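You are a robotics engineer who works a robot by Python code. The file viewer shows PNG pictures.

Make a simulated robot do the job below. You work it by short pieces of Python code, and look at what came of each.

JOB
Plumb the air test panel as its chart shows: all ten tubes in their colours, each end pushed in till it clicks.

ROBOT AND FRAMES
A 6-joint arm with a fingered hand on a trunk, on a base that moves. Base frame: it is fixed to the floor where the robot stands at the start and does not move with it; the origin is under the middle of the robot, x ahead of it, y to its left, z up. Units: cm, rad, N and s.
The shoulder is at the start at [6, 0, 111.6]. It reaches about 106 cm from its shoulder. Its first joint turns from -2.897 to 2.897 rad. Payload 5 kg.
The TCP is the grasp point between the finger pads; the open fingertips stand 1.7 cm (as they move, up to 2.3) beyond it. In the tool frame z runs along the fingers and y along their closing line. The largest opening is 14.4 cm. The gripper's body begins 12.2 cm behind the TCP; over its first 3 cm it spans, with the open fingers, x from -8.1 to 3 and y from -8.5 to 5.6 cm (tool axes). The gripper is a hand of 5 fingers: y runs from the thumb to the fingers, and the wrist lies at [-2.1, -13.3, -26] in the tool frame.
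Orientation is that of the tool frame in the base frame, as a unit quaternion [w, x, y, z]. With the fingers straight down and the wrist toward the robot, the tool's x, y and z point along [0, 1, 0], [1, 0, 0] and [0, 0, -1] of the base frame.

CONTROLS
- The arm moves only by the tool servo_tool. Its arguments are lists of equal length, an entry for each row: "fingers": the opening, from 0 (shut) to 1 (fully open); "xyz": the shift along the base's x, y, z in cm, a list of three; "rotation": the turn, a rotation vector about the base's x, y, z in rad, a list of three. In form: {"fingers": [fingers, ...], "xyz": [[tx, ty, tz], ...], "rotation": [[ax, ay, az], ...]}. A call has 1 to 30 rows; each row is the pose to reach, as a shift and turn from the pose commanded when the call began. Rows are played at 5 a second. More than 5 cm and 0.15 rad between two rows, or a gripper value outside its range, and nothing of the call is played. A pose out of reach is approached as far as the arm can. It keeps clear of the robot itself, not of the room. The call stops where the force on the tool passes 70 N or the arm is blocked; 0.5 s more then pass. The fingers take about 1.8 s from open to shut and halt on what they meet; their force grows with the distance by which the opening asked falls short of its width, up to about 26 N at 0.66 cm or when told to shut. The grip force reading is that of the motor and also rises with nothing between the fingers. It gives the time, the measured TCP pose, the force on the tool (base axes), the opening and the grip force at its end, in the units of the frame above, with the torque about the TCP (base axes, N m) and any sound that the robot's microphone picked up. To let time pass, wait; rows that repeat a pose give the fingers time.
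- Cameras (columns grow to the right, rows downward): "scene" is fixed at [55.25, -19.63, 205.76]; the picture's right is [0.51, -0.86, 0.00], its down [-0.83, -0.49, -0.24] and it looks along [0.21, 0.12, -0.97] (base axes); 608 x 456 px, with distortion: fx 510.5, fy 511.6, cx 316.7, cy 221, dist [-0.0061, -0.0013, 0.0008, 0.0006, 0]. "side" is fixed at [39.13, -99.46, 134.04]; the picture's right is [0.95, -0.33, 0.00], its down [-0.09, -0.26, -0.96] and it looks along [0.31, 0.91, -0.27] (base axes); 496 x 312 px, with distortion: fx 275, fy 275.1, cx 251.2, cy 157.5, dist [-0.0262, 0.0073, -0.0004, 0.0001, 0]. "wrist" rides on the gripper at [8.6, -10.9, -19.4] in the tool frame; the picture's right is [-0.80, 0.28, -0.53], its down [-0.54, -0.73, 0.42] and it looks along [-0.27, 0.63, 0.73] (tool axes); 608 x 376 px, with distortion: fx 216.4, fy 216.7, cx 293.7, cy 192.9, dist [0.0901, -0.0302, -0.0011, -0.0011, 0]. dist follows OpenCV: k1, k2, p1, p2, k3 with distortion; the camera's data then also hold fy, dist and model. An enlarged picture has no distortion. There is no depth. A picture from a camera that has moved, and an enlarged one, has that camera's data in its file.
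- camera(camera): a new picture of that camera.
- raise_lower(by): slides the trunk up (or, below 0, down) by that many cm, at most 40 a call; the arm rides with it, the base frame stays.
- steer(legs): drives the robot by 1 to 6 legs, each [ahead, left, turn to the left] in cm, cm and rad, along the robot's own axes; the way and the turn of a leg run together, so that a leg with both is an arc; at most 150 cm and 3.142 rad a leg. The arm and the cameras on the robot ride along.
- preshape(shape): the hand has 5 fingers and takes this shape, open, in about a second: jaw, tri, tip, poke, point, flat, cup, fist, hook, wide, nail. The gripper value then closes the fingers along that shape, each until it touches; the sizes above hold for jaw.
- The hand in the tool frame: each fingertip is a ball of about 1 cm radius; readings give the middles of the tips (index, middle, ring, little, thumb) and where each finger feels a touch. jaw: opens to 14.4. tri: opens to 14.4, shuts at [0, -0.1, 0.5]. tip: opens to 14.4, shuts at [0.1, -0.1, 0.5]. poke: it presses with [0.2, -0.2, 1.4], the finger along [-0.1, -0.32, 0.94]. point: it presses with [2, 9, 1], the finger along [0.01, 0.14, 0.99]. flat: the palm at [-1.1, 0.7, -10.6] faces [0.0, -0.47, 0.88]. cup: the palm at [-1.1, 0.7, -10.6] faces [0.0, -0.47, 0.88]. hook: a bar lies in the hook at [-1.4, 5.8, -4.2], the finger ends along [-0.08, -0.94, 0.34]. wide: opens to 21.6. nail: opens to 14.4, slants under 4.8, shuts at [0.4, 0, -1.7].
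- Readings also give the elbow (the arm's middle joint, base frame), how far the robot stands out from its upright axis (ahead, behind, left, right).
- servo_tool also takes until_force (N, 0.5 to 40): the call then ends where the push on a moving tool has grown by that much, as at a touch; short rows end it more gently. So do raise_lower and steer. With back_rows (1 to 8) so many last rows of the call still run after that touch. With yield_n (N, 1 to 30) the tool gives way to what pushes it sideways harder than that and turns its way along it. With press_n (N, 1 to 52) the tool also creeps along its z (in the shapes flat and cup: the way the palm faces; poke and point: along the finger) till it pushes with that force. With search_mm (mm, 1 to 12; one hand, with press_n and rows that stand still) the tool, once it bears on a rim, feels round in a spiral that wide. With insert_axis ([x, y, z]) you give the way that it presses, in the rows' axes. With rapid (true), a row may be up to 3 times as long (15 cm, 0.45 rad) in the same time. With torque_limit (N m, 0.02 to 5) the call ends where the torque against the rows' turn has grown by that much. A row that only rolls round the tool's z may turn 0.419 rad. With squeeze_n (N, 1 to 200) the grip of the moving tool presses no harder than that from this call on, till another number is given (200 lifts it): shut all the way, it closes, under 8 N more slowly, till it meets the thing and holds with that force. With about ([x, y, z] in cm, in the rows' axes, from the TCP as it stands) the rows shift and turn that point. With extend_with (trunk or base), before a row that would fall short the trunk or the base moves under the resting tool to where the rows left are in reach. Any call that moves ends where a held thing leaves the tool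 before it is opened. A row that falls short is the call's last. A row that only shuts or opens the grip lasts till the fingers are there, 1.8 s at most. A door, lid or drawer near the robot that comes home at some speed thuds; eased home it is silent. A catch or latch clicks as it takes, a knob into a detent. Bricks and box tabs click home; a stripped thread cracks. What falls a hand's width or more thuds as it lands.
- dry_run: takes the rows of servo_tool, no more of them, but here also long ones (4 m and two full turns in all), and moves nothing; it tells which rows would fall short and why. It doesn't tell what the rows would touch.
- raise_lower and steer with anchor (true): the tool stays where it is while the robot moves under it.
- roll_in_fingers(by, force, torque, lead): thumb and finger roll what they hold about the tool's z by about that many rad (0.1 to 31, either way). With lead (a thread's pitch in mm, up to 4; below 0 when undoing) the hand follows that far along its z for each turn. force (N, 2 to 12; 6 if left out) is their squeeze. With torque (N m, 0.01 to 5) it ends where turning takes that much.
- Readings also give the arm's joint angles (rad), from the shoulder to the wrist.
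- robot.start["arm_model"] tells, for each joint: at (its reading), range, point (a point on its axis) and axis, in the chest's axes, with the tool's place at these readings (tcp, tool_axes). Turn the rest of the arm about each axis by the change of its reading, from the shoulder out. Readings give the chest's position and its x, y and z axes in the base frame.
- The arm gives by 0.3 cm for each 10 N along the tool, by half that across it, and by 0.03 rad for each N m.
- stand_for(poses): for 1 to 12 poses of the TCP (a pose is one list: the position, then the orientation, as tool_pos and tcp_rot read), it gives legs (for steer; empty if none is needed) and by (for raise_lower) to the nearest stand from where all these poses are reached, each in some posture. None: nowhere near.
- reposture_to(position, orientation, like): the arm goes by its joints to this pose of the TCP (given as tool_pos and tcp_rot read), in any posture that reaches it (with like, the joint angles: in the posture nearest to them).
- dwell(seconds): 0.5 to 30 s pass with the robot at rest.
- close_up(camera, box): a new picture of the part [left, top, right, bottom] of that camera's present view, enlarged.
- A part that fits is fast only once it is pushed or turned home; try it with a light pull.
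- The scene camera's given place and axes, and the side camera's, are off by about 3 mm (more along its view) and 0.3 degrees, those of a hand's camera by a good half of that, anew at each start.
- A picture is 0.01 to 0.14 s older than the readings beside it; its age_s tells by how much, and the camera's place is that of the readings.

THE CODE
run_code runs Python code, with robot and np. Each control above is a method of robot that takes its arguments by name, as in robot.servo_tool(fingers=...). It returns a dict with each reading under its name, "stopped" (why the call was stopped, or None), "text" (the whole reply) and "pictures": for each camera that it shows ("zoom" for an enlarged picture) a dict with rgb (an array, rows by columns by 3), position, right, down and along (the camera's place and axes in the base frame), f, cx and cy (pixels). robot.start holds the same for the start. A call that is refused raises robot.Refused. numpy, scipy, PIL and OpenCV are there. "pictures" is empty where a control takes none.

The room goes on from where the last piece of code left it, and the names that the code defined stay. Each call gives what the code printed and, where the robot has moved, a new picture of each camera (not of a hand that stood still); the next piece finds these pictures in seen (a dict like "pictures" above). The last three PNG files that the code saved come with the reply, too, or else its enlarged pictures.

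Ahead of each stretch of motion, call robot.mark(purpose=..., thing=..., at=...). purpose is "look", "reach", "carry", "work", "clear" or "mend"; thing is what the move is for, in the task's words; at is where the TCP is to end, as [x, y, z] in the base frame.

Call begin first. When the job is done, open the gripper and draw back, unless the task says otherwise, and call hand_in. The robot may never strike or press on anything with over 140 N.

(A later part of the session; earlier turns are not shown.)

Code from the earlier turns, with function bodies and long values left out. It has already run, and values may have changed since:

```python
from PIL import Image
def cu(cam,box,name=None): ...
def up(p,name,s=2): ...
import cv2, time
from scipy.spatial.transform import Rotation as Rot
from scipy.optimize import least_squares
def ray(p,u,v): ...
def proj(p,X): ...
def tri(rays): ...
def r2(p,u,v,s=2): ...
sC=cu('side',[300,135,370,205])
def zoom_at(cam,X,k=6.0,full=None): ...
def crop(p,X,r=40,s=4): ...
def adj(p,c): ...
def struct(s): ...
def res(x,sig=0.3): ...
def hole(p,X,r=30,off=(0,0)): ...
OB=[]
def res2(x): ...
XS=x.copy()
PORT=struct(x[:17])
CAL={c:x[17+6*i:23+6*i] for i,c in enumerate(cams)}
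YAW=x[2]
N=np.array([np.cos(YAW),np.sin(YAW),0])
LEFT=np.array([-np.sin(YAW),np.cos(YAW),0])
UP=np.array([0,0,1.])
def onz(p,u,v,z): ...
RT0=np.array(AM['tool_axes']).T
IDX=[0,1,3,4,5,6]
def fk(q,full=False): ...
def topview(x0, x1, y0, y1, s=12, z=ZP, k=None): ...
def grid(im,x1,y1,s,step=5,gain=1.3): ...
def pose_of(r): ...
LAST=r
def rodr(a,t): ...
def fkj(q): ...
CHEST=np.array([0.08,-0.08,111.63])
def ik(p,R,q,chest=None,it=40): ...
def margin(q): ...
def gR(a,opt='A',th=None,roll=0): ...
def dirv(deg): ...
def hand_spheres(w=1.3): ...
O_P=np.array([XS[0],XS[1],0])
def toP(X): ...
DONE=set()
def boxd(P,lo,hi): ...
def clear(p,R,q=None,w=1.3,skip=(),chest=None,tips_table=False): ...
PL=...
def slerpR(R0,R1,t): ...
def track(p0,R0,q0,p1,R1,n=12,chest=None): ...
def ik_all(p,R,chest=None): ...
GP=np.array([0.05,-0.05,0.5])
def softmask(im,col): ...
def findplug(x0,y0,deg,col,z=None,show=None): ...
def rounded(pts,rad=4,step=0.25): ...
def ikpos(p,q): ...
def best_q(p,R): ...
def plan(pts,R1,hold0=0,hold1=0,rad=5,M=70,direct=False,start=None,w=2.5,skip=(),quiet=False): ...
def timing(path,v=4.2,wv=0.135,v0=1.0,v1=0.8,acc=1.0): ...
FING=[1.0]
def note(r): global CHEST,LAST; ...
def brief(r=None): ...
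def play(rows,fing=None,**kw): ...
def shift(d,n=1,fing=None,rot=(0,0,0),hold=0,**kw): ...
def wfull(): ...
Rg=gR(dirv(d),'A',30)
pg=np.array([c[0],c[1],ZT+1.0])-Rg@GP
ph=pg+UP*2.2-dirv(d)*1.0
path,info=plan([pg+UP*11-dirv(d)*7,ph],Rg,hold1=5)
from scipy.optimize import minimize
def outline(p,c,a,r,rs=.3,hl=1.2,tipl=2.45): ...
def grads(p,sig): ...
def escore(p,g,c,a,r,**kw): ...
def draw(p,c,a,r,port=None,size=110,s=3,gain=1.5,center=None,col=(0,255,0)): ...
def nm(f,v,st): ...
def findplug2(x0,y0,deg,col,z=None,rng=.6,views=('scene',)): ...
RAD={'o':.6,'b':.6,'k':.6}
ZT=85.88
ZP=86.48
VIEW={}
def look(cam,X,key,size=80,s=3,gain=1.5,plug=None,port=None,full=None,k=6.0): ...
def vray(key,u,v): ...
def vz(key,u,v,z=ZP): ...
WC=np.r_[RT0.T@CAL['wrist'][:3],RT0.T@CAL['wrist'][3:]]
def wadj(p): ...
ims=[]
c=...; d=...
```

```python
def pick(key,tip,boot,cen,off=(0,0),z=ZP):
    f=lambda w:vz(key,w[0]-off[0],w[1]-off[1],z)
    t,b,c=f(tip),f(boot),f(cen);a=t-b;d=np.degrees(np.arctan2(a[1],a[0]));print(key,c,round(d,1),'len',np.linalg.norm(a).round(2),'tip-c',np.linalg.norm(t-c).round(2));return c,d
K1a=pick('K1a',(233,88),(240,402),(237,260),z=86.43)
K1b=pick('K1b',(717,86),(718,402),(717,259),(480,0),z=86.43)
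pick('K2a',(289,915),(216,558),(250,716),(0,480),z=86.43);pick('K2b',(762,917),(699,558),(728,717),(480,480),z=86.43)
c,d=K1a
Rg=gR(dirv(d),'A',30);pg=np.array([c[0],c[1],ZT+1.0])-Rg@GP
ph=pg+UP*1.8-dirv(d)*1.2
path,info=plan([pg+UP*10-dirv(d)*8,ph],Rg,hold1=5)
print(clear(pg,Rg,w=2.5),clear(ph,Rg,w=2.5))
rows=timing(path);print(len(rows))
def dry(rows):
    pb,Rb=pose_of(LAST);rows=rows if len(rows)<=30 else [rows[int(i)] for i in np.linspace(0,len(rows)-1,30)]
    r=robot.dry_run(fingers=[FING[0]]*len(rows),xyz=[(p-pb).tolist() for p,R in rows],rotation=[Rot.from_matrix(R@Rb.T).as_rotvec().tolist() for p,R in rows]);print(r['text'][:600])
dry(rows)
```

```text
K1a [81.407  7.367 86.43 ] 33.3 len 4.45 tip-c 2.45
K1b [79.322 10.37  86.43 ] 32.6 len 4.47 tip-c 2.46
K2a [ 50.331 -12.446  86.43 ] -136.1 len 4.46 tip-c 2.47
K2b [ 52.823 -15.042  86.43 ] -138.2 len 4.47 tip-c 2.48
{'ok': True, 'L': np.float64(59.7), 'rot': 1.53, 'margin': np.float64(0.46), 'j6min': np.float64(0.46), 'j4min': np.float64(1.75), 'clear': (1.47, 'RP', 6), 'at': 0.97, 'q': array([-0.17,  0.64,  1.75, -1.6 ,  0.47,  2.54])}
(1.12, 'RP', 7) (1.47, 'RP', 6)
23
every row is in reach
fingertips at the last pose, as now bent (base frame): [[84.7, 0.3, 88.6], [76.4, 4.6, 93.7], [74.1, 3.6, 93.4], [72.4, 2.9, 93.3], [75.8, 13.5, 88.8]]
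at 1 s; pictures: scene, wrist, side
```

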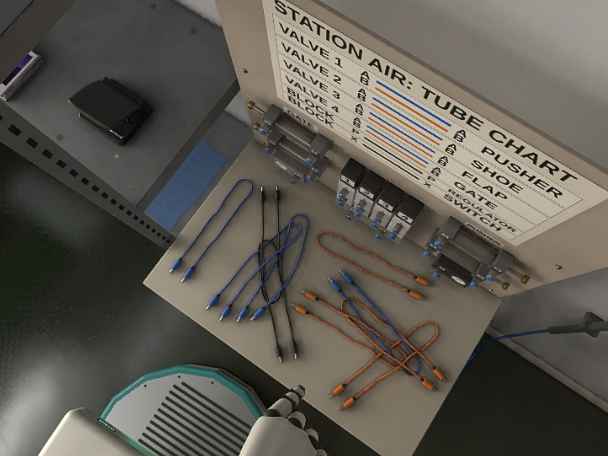

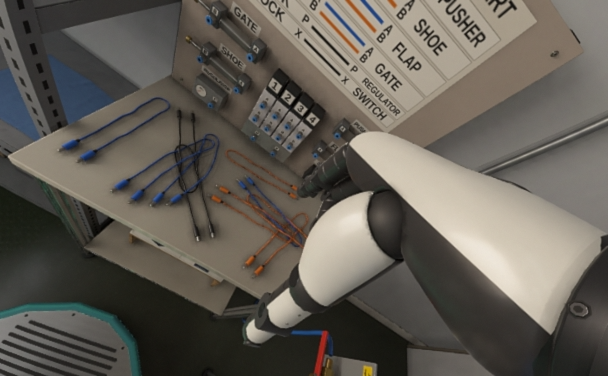

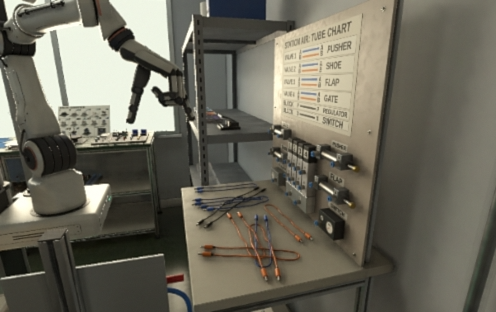

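```python
ph=pg+UP*2.5-dirv(d)*2.0
path,info=plan([pg+UP*10-dirv(d)*8,ph],Rg,hold1=5)
rows=timing(path);n=len(rows)
robot.mark(purpose='reach',thing='black tube end',at=pg.tolist())
play(rows,fing=np.interp(np.arange(n),[0,12],[0.92,0.135]));brief();print(ph)
pl=(c,dirv(d))
ims=[look('wrist',c+UP*1.2,'w',size=170,s=2,plug=pl,k=4),look('side',c+UP*4,'s',size=113,s=3,plug=pl,k=4)]
Image.fromarray(np.hstack([ims[0][:678],ims[1]])).save('a.png')
```

```text
{'ok': True, 'L': np.float64(58.7), 'rot': 1.52, 'margin': np.float64(0.46), 'j6min': np.float64(0.45), 'j4min': np.float64(1.77), 'clear': (2.07, 'RP', 6), 'at': 0.97, 'q': array([-0.17,  0.61,  1.77, -1.6 ,  0.47,  2.54])}
t 6.6 p [79.7, 6.0, 89.82] F [1.0, -0.9, -0.6] w 1.72 g 0.2 tips [0.11, 2.01, 0.59] [0.0, -2.12, 0.46] q [-0.166, 0.607, 0.0, 1.777, -1.618, 0.466, 2.553] stop None ["joints allow a turn about the tool's z of: [2.967, -0.175]"]
[79.517  6.068 89.788]
at 7 s; pictures: scene, wrist, side, a.png
```

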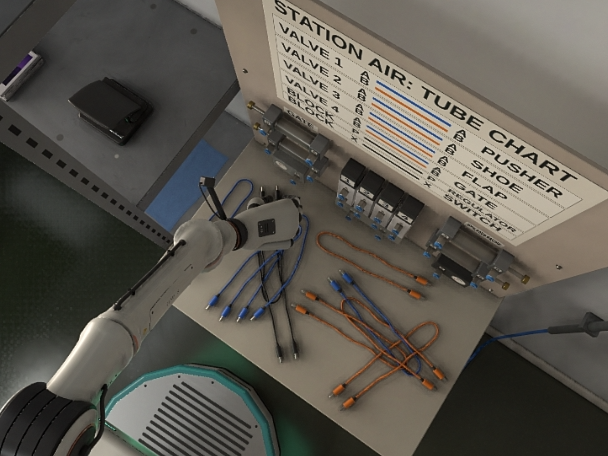

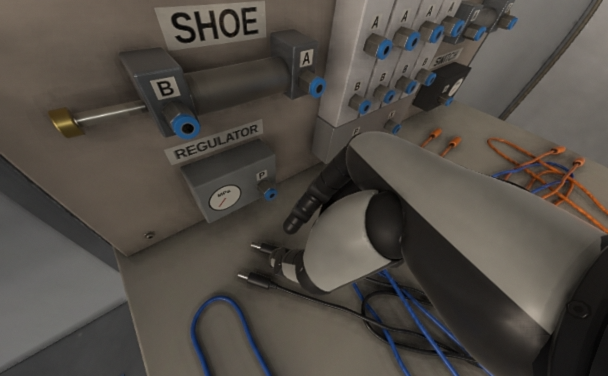

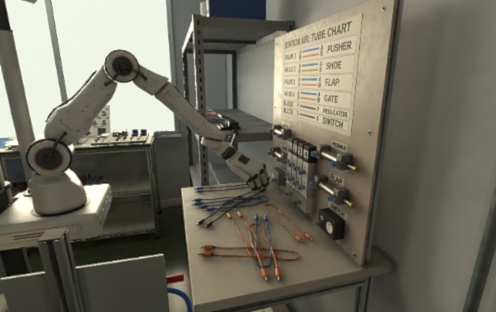

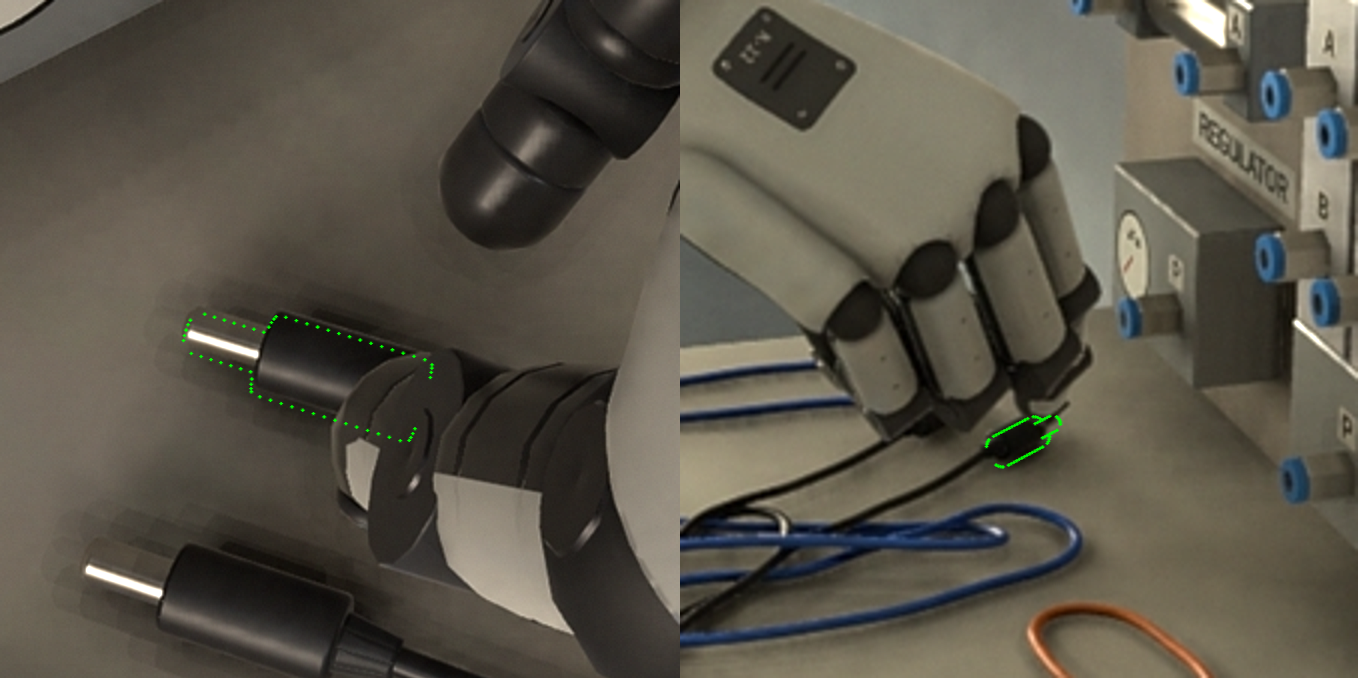

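```python
open('/workdir/lib3.py','w').write(r'''
def wports(keys=None,maxoff=14):
    F=wfull();R=pose_of(LAST)[1];out=[]
    for k in keys or PORT:
        if k in DONE: continue
        X=PORT[k];dd=X-F['position']
        if dd@F['along']<5: continue
        u,v=proj(F,X)
        if not(15<u<593 and 15<v<361) or abs(dd@N)/np.linalg.norm(dd)<.25: continue
        kk=float(np.clip(np.linalg.norm(dd)/9,2,6))
        p=zoom_at('wrist',X,kk,full=F);h=hole(wadj(p),X)
        if h is not None and h[0]<maxoff: out.append((k,p,h[1]))
    return R,out
def bundle(verbose=True):
    global XS,PORT,CAL,WC,YAW,N,LEFT,O_P
    def unpack(x):
        s=np.r_[x[:4],x[3]-5.5,x[4],x[5],x[5]-10,x[4],4.4,4,14.5,25.5,19.5,19.5,0,0]
        return s,x[6:12],x[12:18],x[18:24]
    def f(x,raw=False):
        s,c1,c2,w=unpack(x);D=struct(s);C={'scene':c1,'side':c2}
        r=[(proj(adj(p,C[c]),D[k])-uv)/.15 for c,k,p,uv in OB if c!='wrist']
        pri=[]
        for i,(R,ob) in enumerate(WOBS):
            e=x[24+6*i:30+6*i];cc=np.r_[R@w[:3],R@w[3:]]+e
            r+=[(proj(adj(p,cc),D[k])-uv)/.3 for k,p,uv in ob];pri+=[e[:3]/.03,e[3:]/.001]
        if raw: return np.array(r)
        for c,k in((c1,1),(c2,1),(w,.55)): pri+=[c[:3]/(.22*k),c[3:]/(np.radians(.2)*k)]
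        return np.concatenate(r+pri)
    x0=np.r_[XS[[0,1,2,3,5,6]],CAL['scene'],CAL['side'],WC,np.zeros(6*len(WOBS))]
    so=least_squares(f,x0,loss='soft_l1',f_scale=2);s,c1,c2,w=unpack(so.x)
    old=PORT;XS=s;PORT=struct(s);CAL['scene']=c1;CAL['side']=c2;WC=w;YAW=s[2];N=dirv(np.degrees(YAW));LEFT=np.cross(UP,N);O_P=np.array([s[0],s[1],0])
    if verbose:
        print('rms',np.sqrt((f(so.x,True)**2).mean()).round(2),'shift P',PORT['P']-old['P'],'PB',PORT['PB']-old['PB'],'sd',np.sqrt(np.diag(np.linalg.inv(so.jac.T@so.jac)))[:4])
        print('WC',w*[1,1,1,57.3,57.3,57.3]);print(so.x[24:].reshape(-1,6)*[1,1,1,57.3,57.3,57.3])
''')
exec(open('/workdir/lib3.py').read())
WOBS=[(RT0,[(k,p,uv) for c_,k,p,uv in OB if c_=='wrist'])]
R_,ob=wports();print([o[0] for o in ob]);print([(o[0],np.round(proj(wadj(o[1]),PORT[o[0]])-o[2],1)) for o in ob])
WOBS.append((R_,ob));bundle()
Image.fromarray(look('wrist',PORT['RP'],'w',port=PORT['RP'])).save('a.png')
```

```text
['1A', '1B', '2A', '2B', '3A', '3B', '4A', '4B', 'X', 'SA', 'SB', 'FA', 'RP']
[('1A', array([ 4.6, -1.5])), ('1B', array([ 3.6, -0.8])), ('2A', array([ 5.2, -2. ])), ('2B', array([ 4.1, -1.1])), ('3A', array([ 5.7, -2.3])), ('3B', array([ 4.5, -1.5])), ('4A', array([ 6.4, -2.7])), ('4B', array([ 4.9, -1.9])), ('X', array([ 4.1, -1. ])), ('SA', array([ 3.2, -0.6])), ('SB', array([1.6, 0.2])), ('FA', array([ 7. , -3.2])), ('RP', array([2.1, 0.3]))]
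rms 0.69 shift P [ 0.094 -0.074  0.025] PB [ 0.071 -0.072  0.026] sd [0.073 0.059 0.001 0.1  ]
WC [-0.069  0.079 -0.136 -0.131  0.189  0.072]
[[ 0.019 -0.005 -0.024  0.014  0.024 -0.045]
 [-0.02   0.004  0.028 -0.037 -0.06  -0.007]]
at 7 s; pictures: a.png
```

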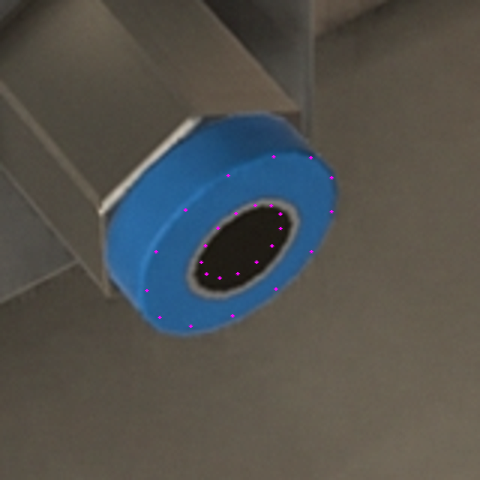

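```python
look('scene',np.r_[81.63,7.46,ZP],'tmp')
c=c+np.array([.08,-.06,0]);pg=np.array([c[0],c[1],ZT+1.0])-Rg@GP
path,info=plan([pg+UP*1.6-dirv(d)*.1,pg+UP*.35],Rg,direct=True,rad=1.5)
play(timing(path,v=1.2,v0=.6,v1=.4));brief()
shift([0,0,-.7],n=4,until_force=2.0);brief();print(pg)
ims=[look('wrist',c+UP*.5,'w',size=170,s=2,plug=(c,dirv(d)),k=4),look('side',c+UP*2,'s',size=113,s=3,k=6)]
Image.fromarray(np.hstack([ims[0][:678],ims[1]])).save('a.png')
```

```text
{'ok': True, 'L': np.float64(3.2), 'rot': 0.0, 'margin': np.float64(0.45), 'j6min': np.float64(0.47), 'j4min': np.float64(1.7), 'clear': (0.82, 'RP', 6), 'at': 0.58, 'q': array([-0.18,  0.69,  1.7 , -1.61,  0.48,  2.55])}
t 7.7 p [81.1, 7.21, 87.83] F [-0.2, 0.0, 2.7] w 1.73 g 0.0 tips [0.11, 2.01, 0.59] [0.12, -2.1, 0.55] q [-0.182, 0.679, 0.0, 1.712, -1.627, 0.478, 2.573] stop None ['touch: [-, -, -, -, [-0.8, -2.37, 1.66]]', "joints allow a turn about the tool's z of: [2.967, -0.175]"]
t 8.6 p [81.11, 7.22, 87.83] F [0.4, -0.4, 0.8] w 1.89 g 0.0 tips [0.11, 2.01, 0.59] [0.07, -2.05, 0.42] q [-0.182, 0.679, 0.0, 1.712, -1.623, 0.478, 2.567] stop stopped in row 2: the force on the tool changed by as much as was asked; the commanded pose now lies on the row's line, as far along as the tool got ['touch: [-, -, -, -, [-0.79, -2.31, 1.63]]', "joints allow a turn about the tool's z of: [2.967, -0.349]", "stopped in row 2: the force on the tool changed by as much as was asked; the commanded pose now lies on the row's line, as far along as the tool got"]
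[81.269  7.105 87.288]
at 9 s; pictures: scene, wrist, side, a.png
```

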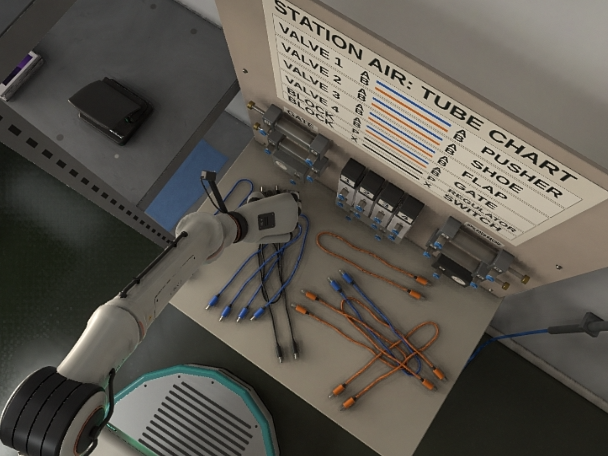

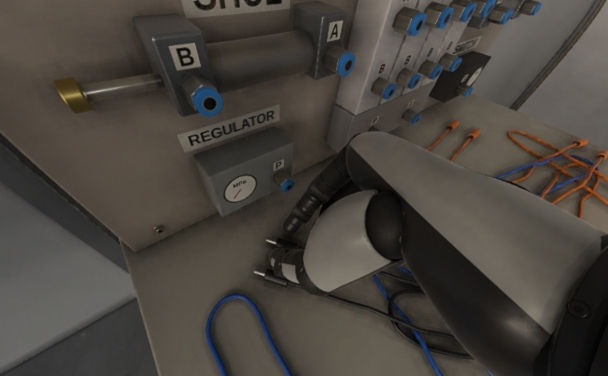

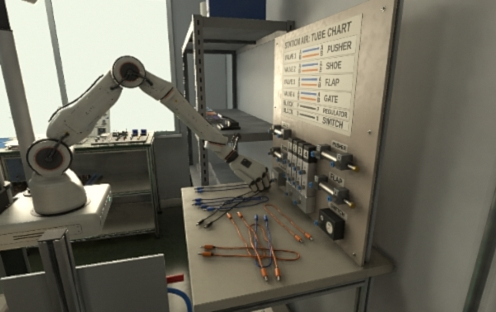

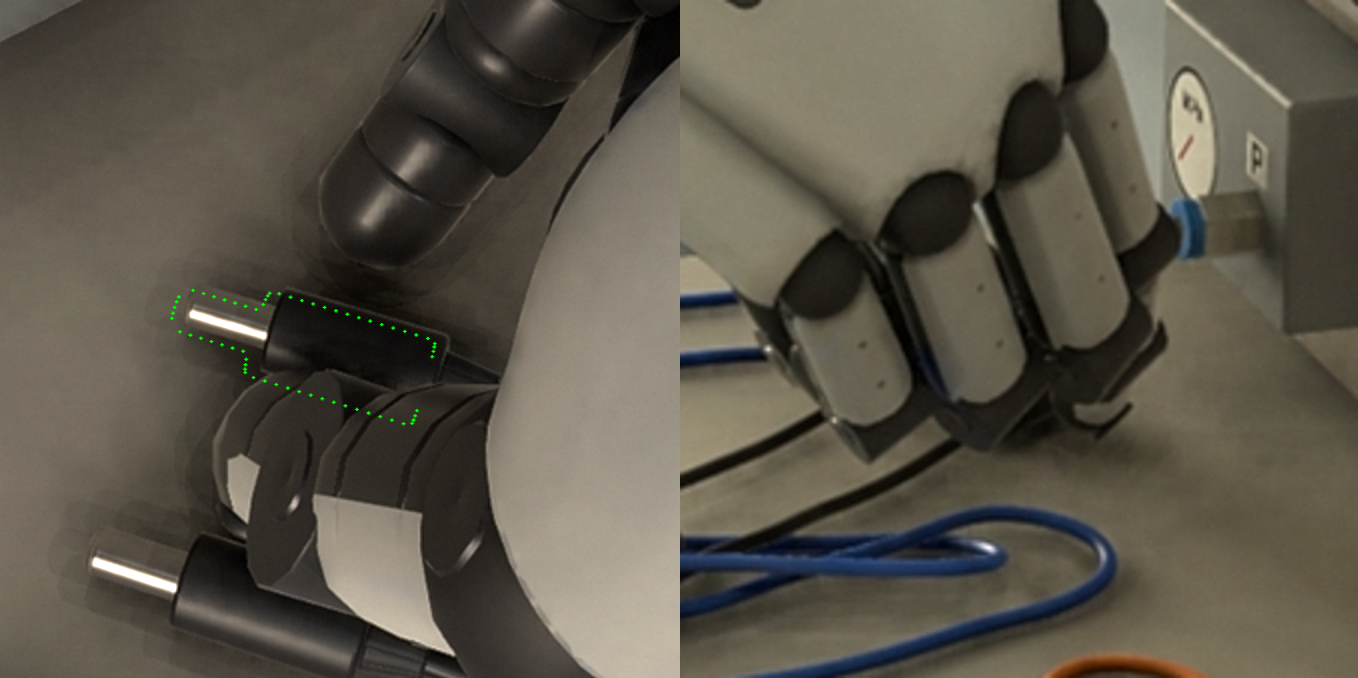

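```python
robot.mark(purpose='reach',thing='black tube end',at=LAST['tool_pos'])
shift([0,0,0],n=2,fing=0,squeeze_n=14);brief()
ims=[look('wrist',c+UP*.5,'w',size=170,s=2,plug=(c,dirv(d)),k=4),look('side',c+UP*2,'s',size=113,s=3,k=6)]
Image.fromarray(np.hstack([ims[0][:678],ims[1]])).save('a.png')
```

```text
t 10.0 p [80.99, 7.19, 87.98] F [-0.9, 0.2, 6.0] w 0.01 g 4.8 tips [0.21, 0.65, 0.57] [0.09, -0.96, 0.32] q [-0.182, 0.675, 0.0, 1.714, -1.625, 0.48, 2.569] stop None ['mean force: [-0.21, 0.16, 2.57]', 'touch: [[-0.12, 0.36, 1.01], -, -, -, [-0.17, -0.47, 1.08]]', "joints allow a turn about the tool's z of: [2.967, -0.349]"]
at 10 s; pictures: scene, wrist, side, a.png
```

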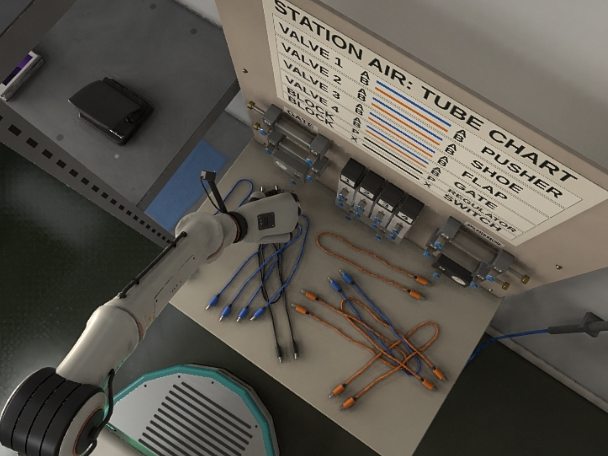

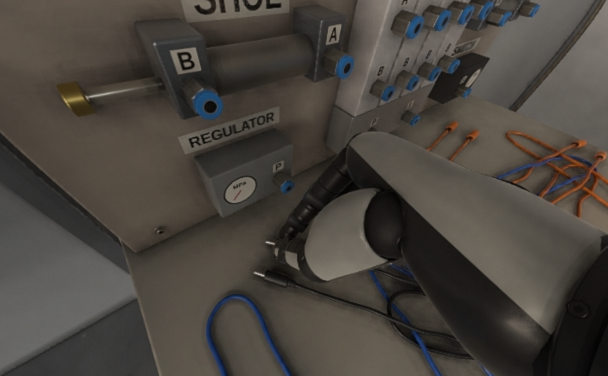

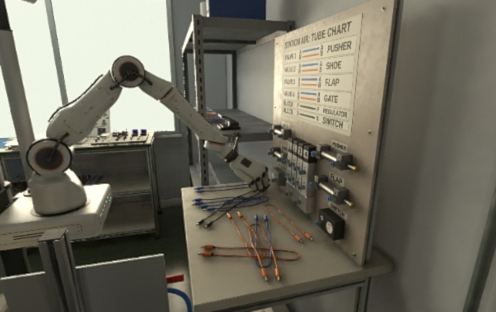

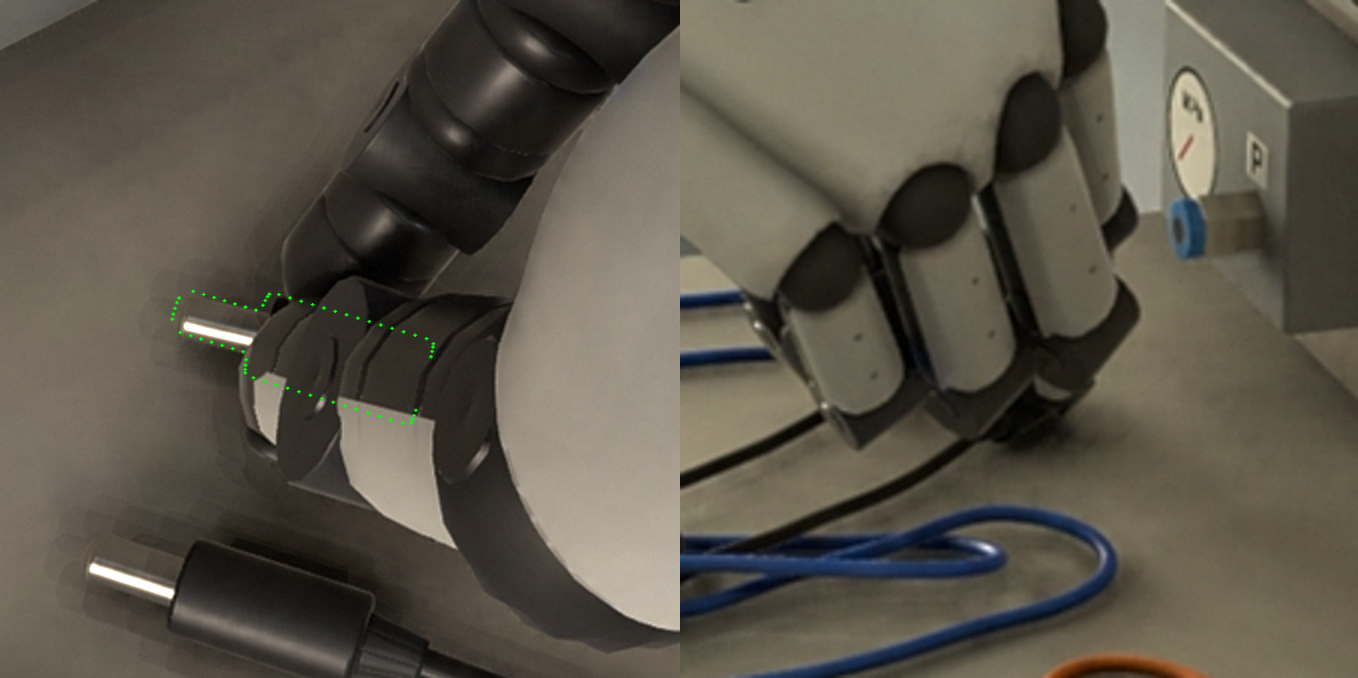

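```python
robot.mark(purpose='mend',thing='black tube end',at=LAST['tool_pos'])
shift([0,0,0.1],n=2,fing=0.14);brief()
p,R=pose_of(LAST)
def tipsdraw(im,key):
    p,R=pose_of(LAST);pp,u0,v0,s=VIEW[key]
    for i in(0,4):
        X=p+R@np.array(LAST['fingertips'][i]);u=proj(pp,X);dep=(X-pp['position'])@pp['along']
        cc=(int((u[0]-u0+.5)*s),int((u[1]-v0+.5)*s));cv2.circle(im,cc,2,(255,255,0),-1);cv2.circle(im,cc,int(pp['f']*s/dep),(255,255,0),1)
    return im
i1=tipsdraw(look('wrist',p+R@[0,0,.3],'w',size=180,s=2,k=6,gain=2.2),'w')
i2=tipsdraw(look('side',p+R@[0,0,.3],'s',size=60,s=6,k=6,gain=2.5),'s')
Image.fromarray(np.hstack([i1,i2])).save('a.png')
i3=tipsdraw(look('scene',p+R@[0,0,.3],'c',size=120,s=3,k=6,gain=2.5),'c');Image.fromarray(i3).save('b.png')
```

```text
t 12.5 p [81.11, 7.17, 87.92] F [0.1, 0.8, -0.1] w 1.98 g 0.1 tips [0.04, 2.04, 0.51] [0.04, -2.21, 0.39] q [-0.182, 0.677, 0.0, 1.712, -1.623, 0.478, 2.566] stop None ["joints allow a turn about the tool's z of: [2.967, -0.349]"]
at 13 s; pictures: scene, wrist, side, a.png, b.png
```

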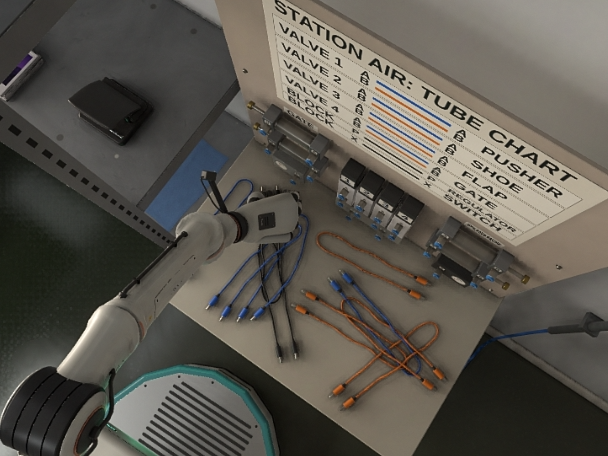

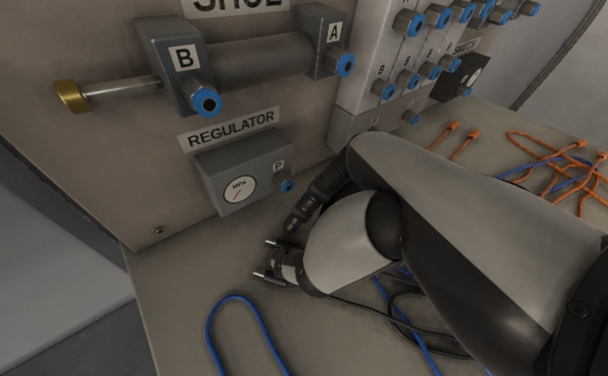

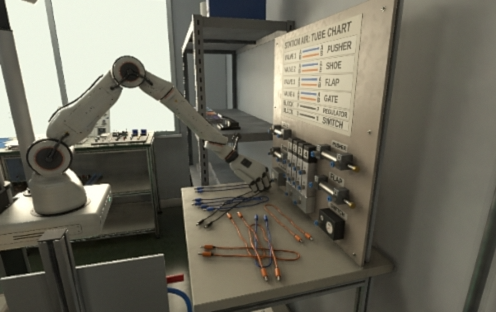

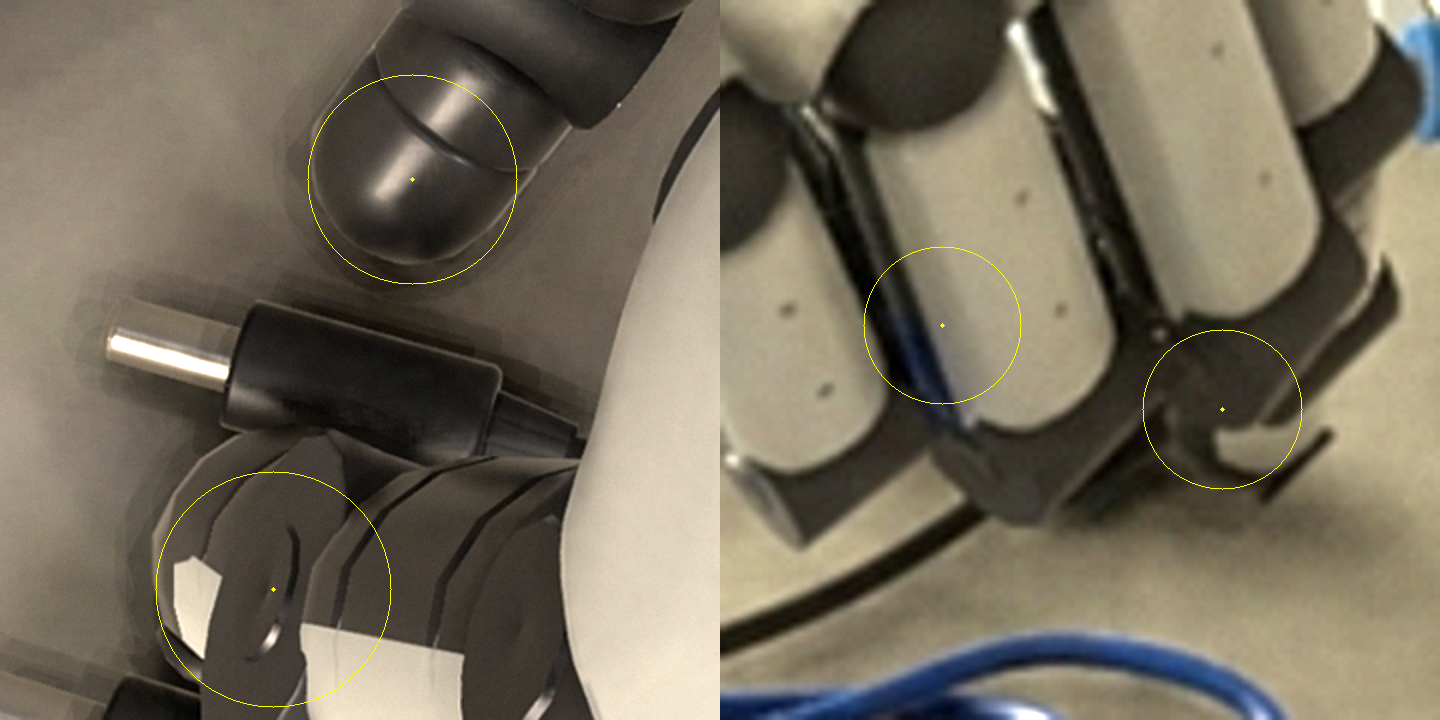

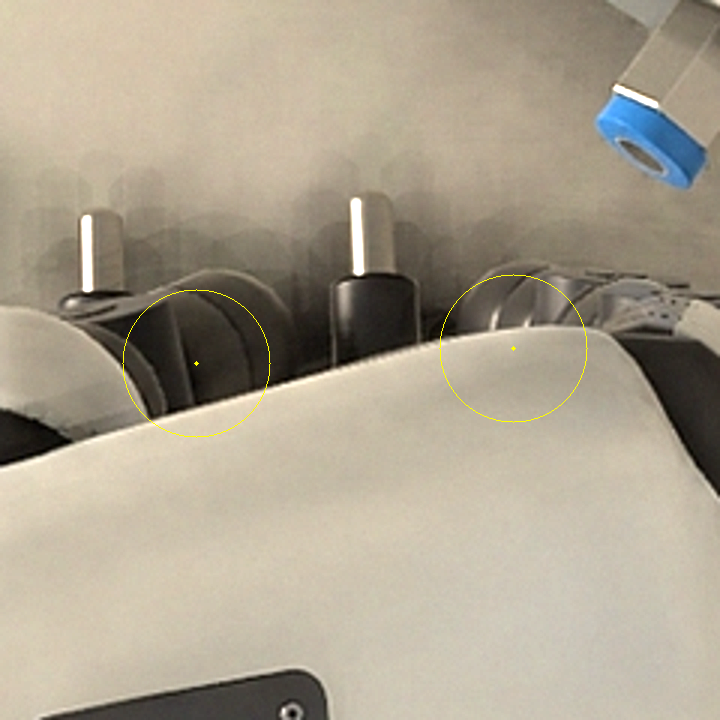

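```python
Rn=gR(dirv(d),'A',15)
p1=np.array([77.0,4.3,92.5])
robot.mark(purpose='mend',thing='black tube end',at=p1.tolist())
path,info=plan([pose_of(LAST)[0]+UP*2-dirv(d)*1,p1],Rn,direct=True,rad=2,hold0=1.5)
print(clear(p1,Rn,w=14))
play(timing(path,v=2.5));brief()
note(robot.preshape(shape='nail'));FING[0]=1.0;print(LAST['text'])
shift([0,0,0],n=2,fing=0.16);print(LAST['text'])
p,R=pose_of(LAST)
i1=tipsdraw(look('wrist',p+R@[0,0,-1.5],'w',size=180,s=2,k=4,gain=2.2),'w')
i2=tipsdraw(look('side',p+R@[0,0,-1.5],'s',size=90,s=4,k=6,gain=2.5),'s')
Image.fromarray(np.hstack([i1,i2])).save('a.png')
```

```text
{'ok': True, 'L': np.float64(6.9), 'rot': 0.26, 'margin': np.float64(0.44), 'j6min': np.float64(0.48), 'j4min': np.float64(1.66), 'clear': (1.05, 'RP', 6), 'at': 0.08, 'q': array([-0.19,  0.57,  1.66, -1.13,  0.73,  1.78])}
(4.23, 'SA', 9)
t 14.2 p [76.92, 4.24, 92.58] F [-0.2, 0.2, 0.5] w 1.98 g 0.0 tips [0.04, 2.04, 0.51] [0.04, -2.21, 0.39] q [-0.185, 0.571, 0.0, 1.658, -1.119, 0.74, 1.77] stop None ["joints allow a turn about the tool's z of: [1.571, -0.698]"]
time_s: 15.1
tool_pos: [76.96, 4.23, 92.6]
tcp_rot: [-0.038, 0.951, 0.281, 0.124]
ft_force: [1.0, 0.2, -0.5]
wrist_torque: [0.03, 0.0, 0.04]
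width: 14.34
grip_force: 0.1
shape: nail
fingertips: [[0.06, 8.13, 0.38], [-1.23, -0.48, -6.7], [-3.52, -0.96, -7.92], [-5.17, -1.21, -8.75], [-0.04, -8.12, 0.3]]
joint angles: [-0.185, 0.571, 0.0, 1.656, -1.119, 0.74, 1.768]
elbow: [28.31, 3.76, 139.43]
trunk travel left (down, up): [-52.5, 6.5]
robot x, y, heading: [-0.07, -0.07, 0.002]
stands out: [83.0, 31.9, 31.9, 31.9]
chest position: [0.1, 0.08, 111.51]
chest axes: [[1.0, 0.0, -0.0014], [0.0, 1.0, -0.0006], [0.0014, 0.0006, 1.0]]
time_s: 18.0
tool_pos: [76.96, 4.23, 92.6]
tcp_rot: [-0.038, 0.951, 0.281, 0.124]
ft_force: [0.5, -0.3, -0.3]
mean force: [0.11, 0.07, -0.13]
wrist_torque: [0.01, 0.02, 0.01]
width: 2.34
grip_force: 0.0
shape: nail
fingertips: [[0.41, 2.15, -1.67], [-1.28, -0.61, -6.71], [-3.52, -0.96, -7.92], [-5.06, -1.18, -8.89], [0.3, -2.28, -1.84]]
joint angles: [-0.185, 0.571, 0.0, 1.656, -1.119, 0.74, 1.768]
elbow: [28.31, 3.76, 139.43]
joints allow a turn about the tool's z of: [1.571, -0.698]
trunk travel left (down, up): [-52.5, 6.5]
robot x, y, heading: [-0.07, -0.07, 0.002]
stands out: [81.5, 31.9, 31.9, 31.9]
chest position: [0.1, 0.08, 111.51]
chest axes: [[1.0, 0.0, -0.0014], [0.0, 1.0, -0.0006], [0.0014, 0.0006, 1.0]]
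at 18 s; pictures: scene, wrist, side, a.png
```

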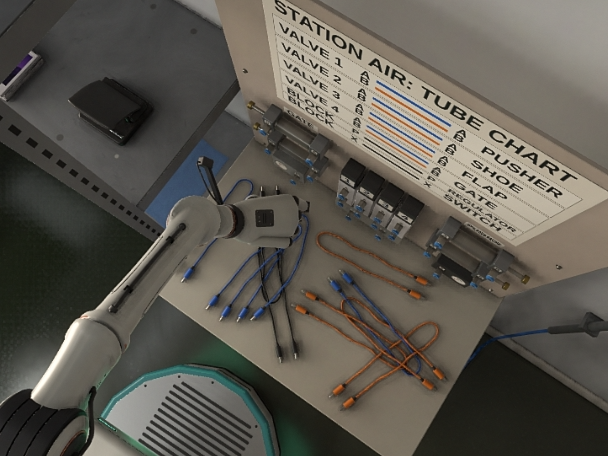

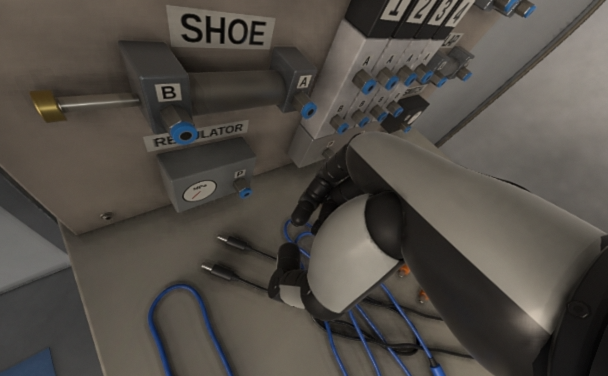

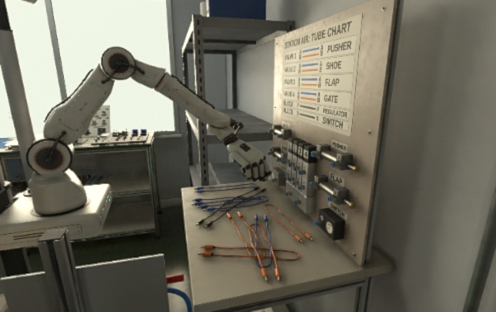

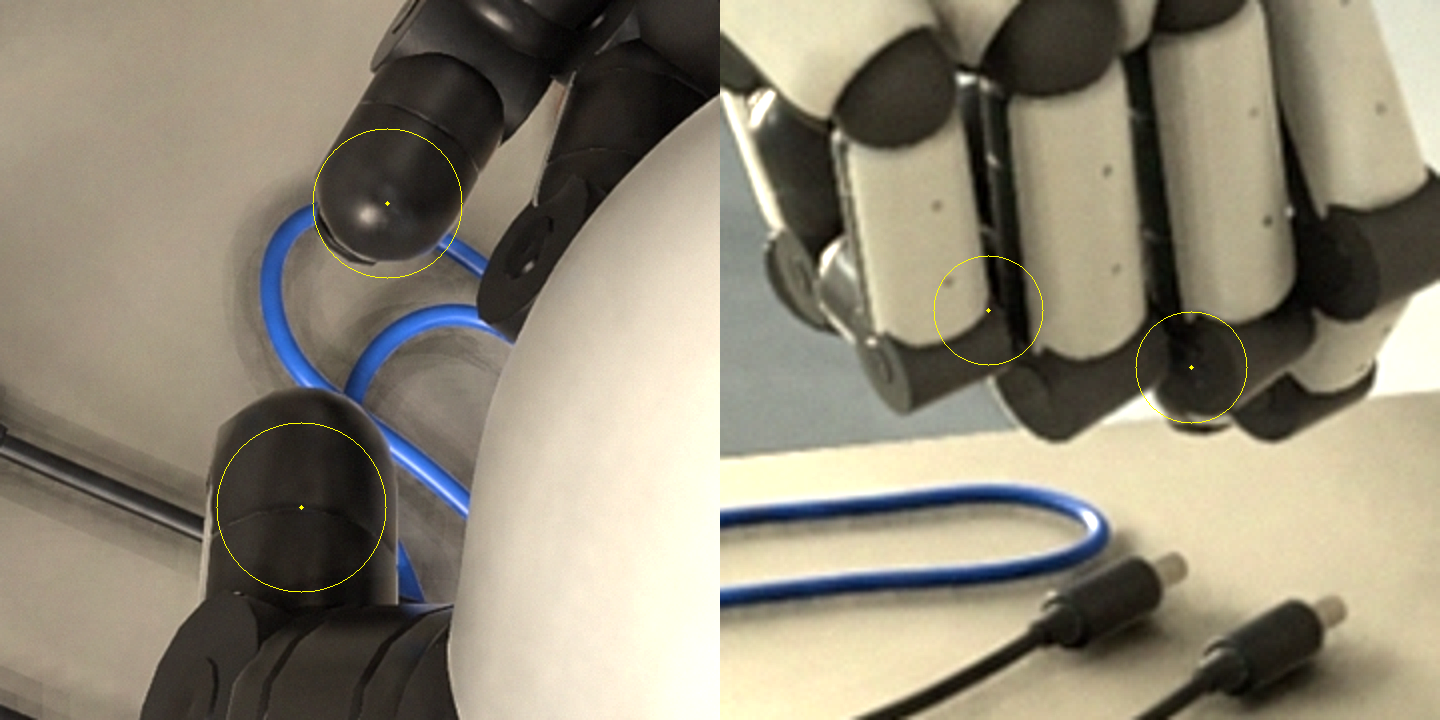

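```python
p,R=pose_of(LAST)
i1=tipsdraw(look('wrist',p+R@[0,-1,-3],'w',size=180,s=2,k=2.2,gain=2.2),'w')
cp=p+R@[8.6,-10.9,-19.4]
i2=look('side',cp,'s',size=90,s=4,k=6,gain=2.)
i3=look('scene',cp,'c',size=180,s=2,k=6,gain=2.)
for im in(i2,i3): cv2.circle(im,(360,360),3,(255,255,0),-1)
Image.fromarray(np.hstack([i2,i3])).save('b.png');Image.fromarray(i1).save('a.png')
# panel depth from the screws
s1=adj(sC,CAL['side'])
i4=look('scene',O_P+N*5.1-LEFT*32+UP*89,'c4',size=120,s=3);i5=look('side',O_P+N*5.1-LEFT*32+UP*89,'s5',size=120,s=3)
Image.fromarray(np.hstack([i4,i5])).save('c.png')
```

```text
at 18 s; pictures: b.png, a.png, c.png
```

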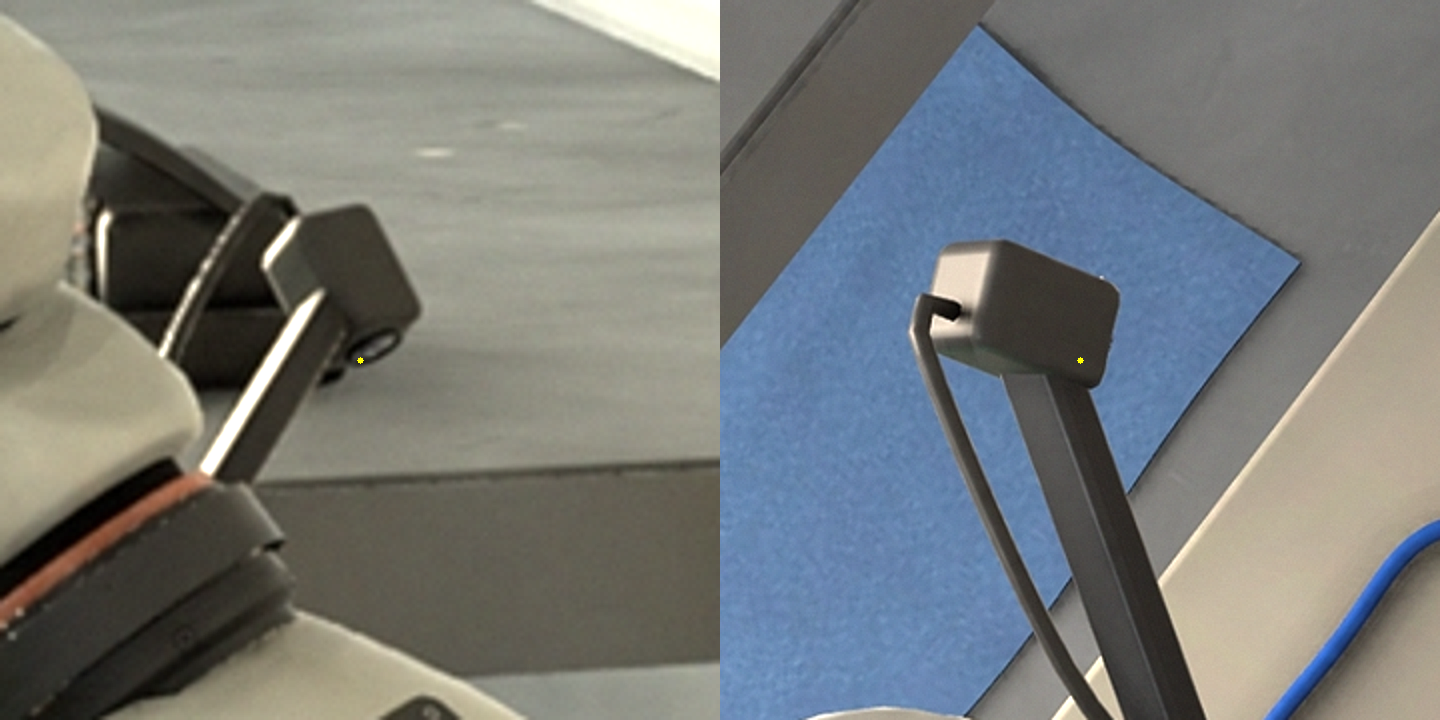

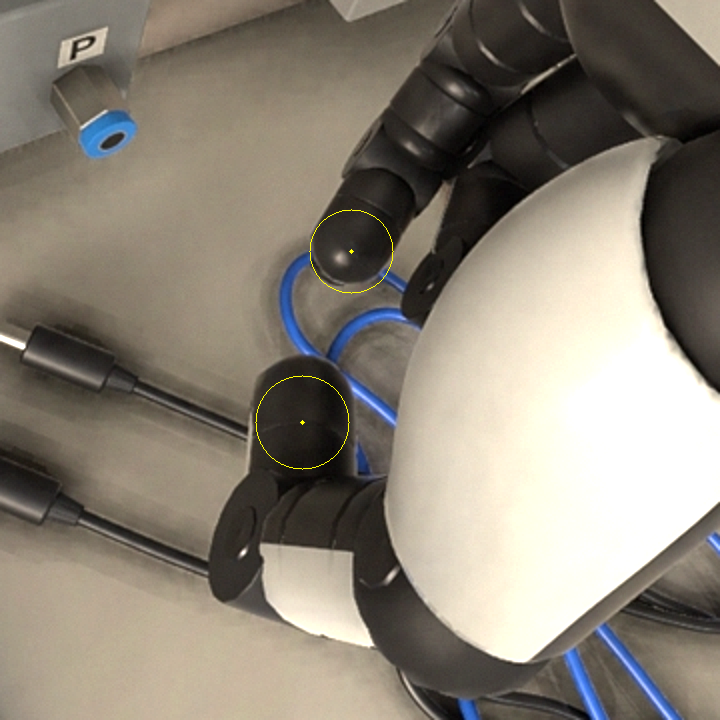

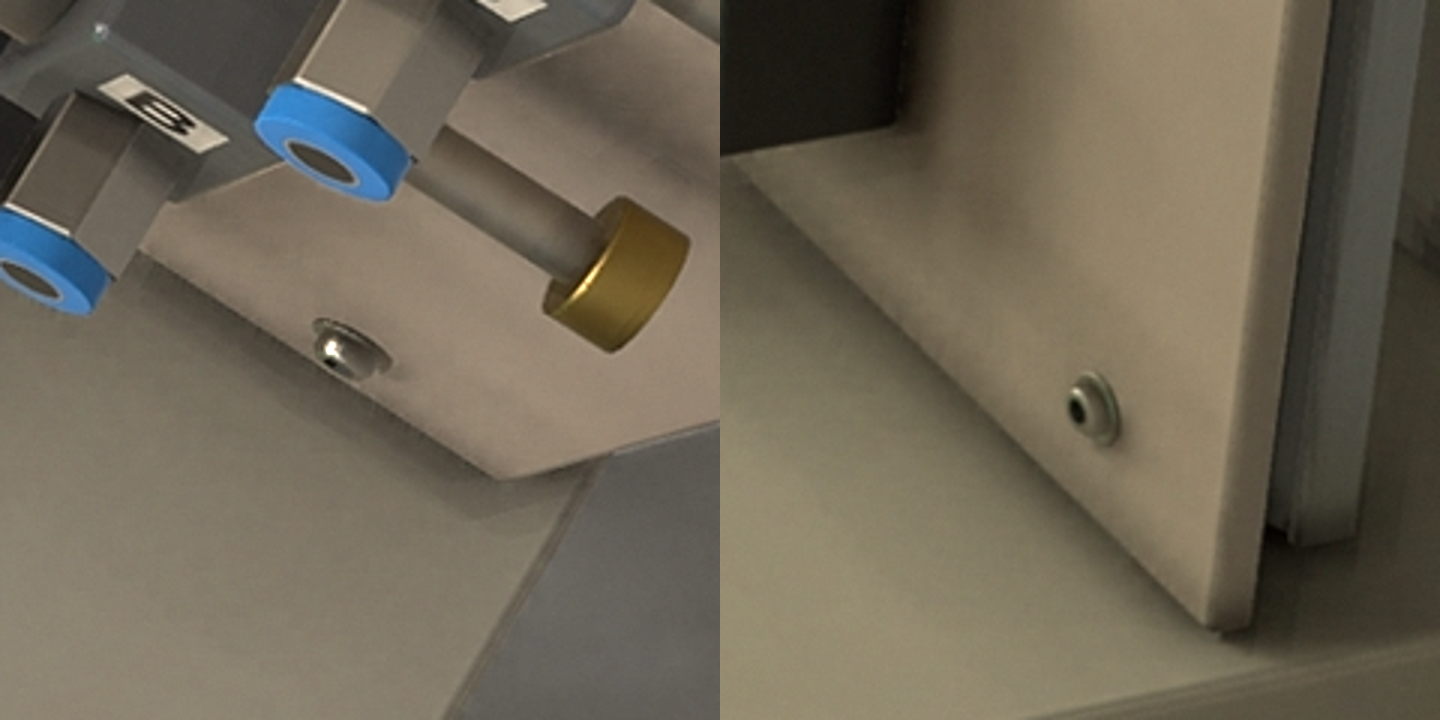

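```python
X,e=tri([vray('c4',502,480),vray('s5',1208-720,630)]);print('panel corner',toP(X),e)
X,e=tri([vray('c4',353,345),vray('s5',1097-720,409)]);print('screw',toP(X),e)
p,R=pose_of(LAST)
X,e=tri([vray('s',341,282),vray('c',1022-720,312)]);print('housing',R.T@(X-p),e)
def onx(key,u,v,xt):
    p,R=pose_of(LAST);o,d_=vray(key,u,v);o=R.T@(o-p);d_=R.T@d_;return o+d_*(xt-o[0])/d_[0]
print('thumb IP cap',onx('w',243,535,1.5),'MCP cap',onx('w',385,560,1.9),'index DIP cap',onx('w',362,148,1.5),'PIP',onx('w',440,35,1.8))
```

```text
panel corner [  5.594 -34.898  86.18 ] [4.82262558059406e-05, 4.822625580864127e-05]
screw [  5.494 -32.03   88.093] [0.00018590098495536948, 0.00018590098494841118]
housing [  9.251 -11.569 -20.673] [0.04904536528548064, 0.0490453652854957]
thumb IP cap [ 1.5   -5.43  -3.546] MCP cap [ 1.9   -6.591 -8.812] index DIP cap [ 1.5    4.065 -2.803] PIP [ 1.8    5.767 -5.606]
at 18 s; pictures: none, as the robot has not moved
```

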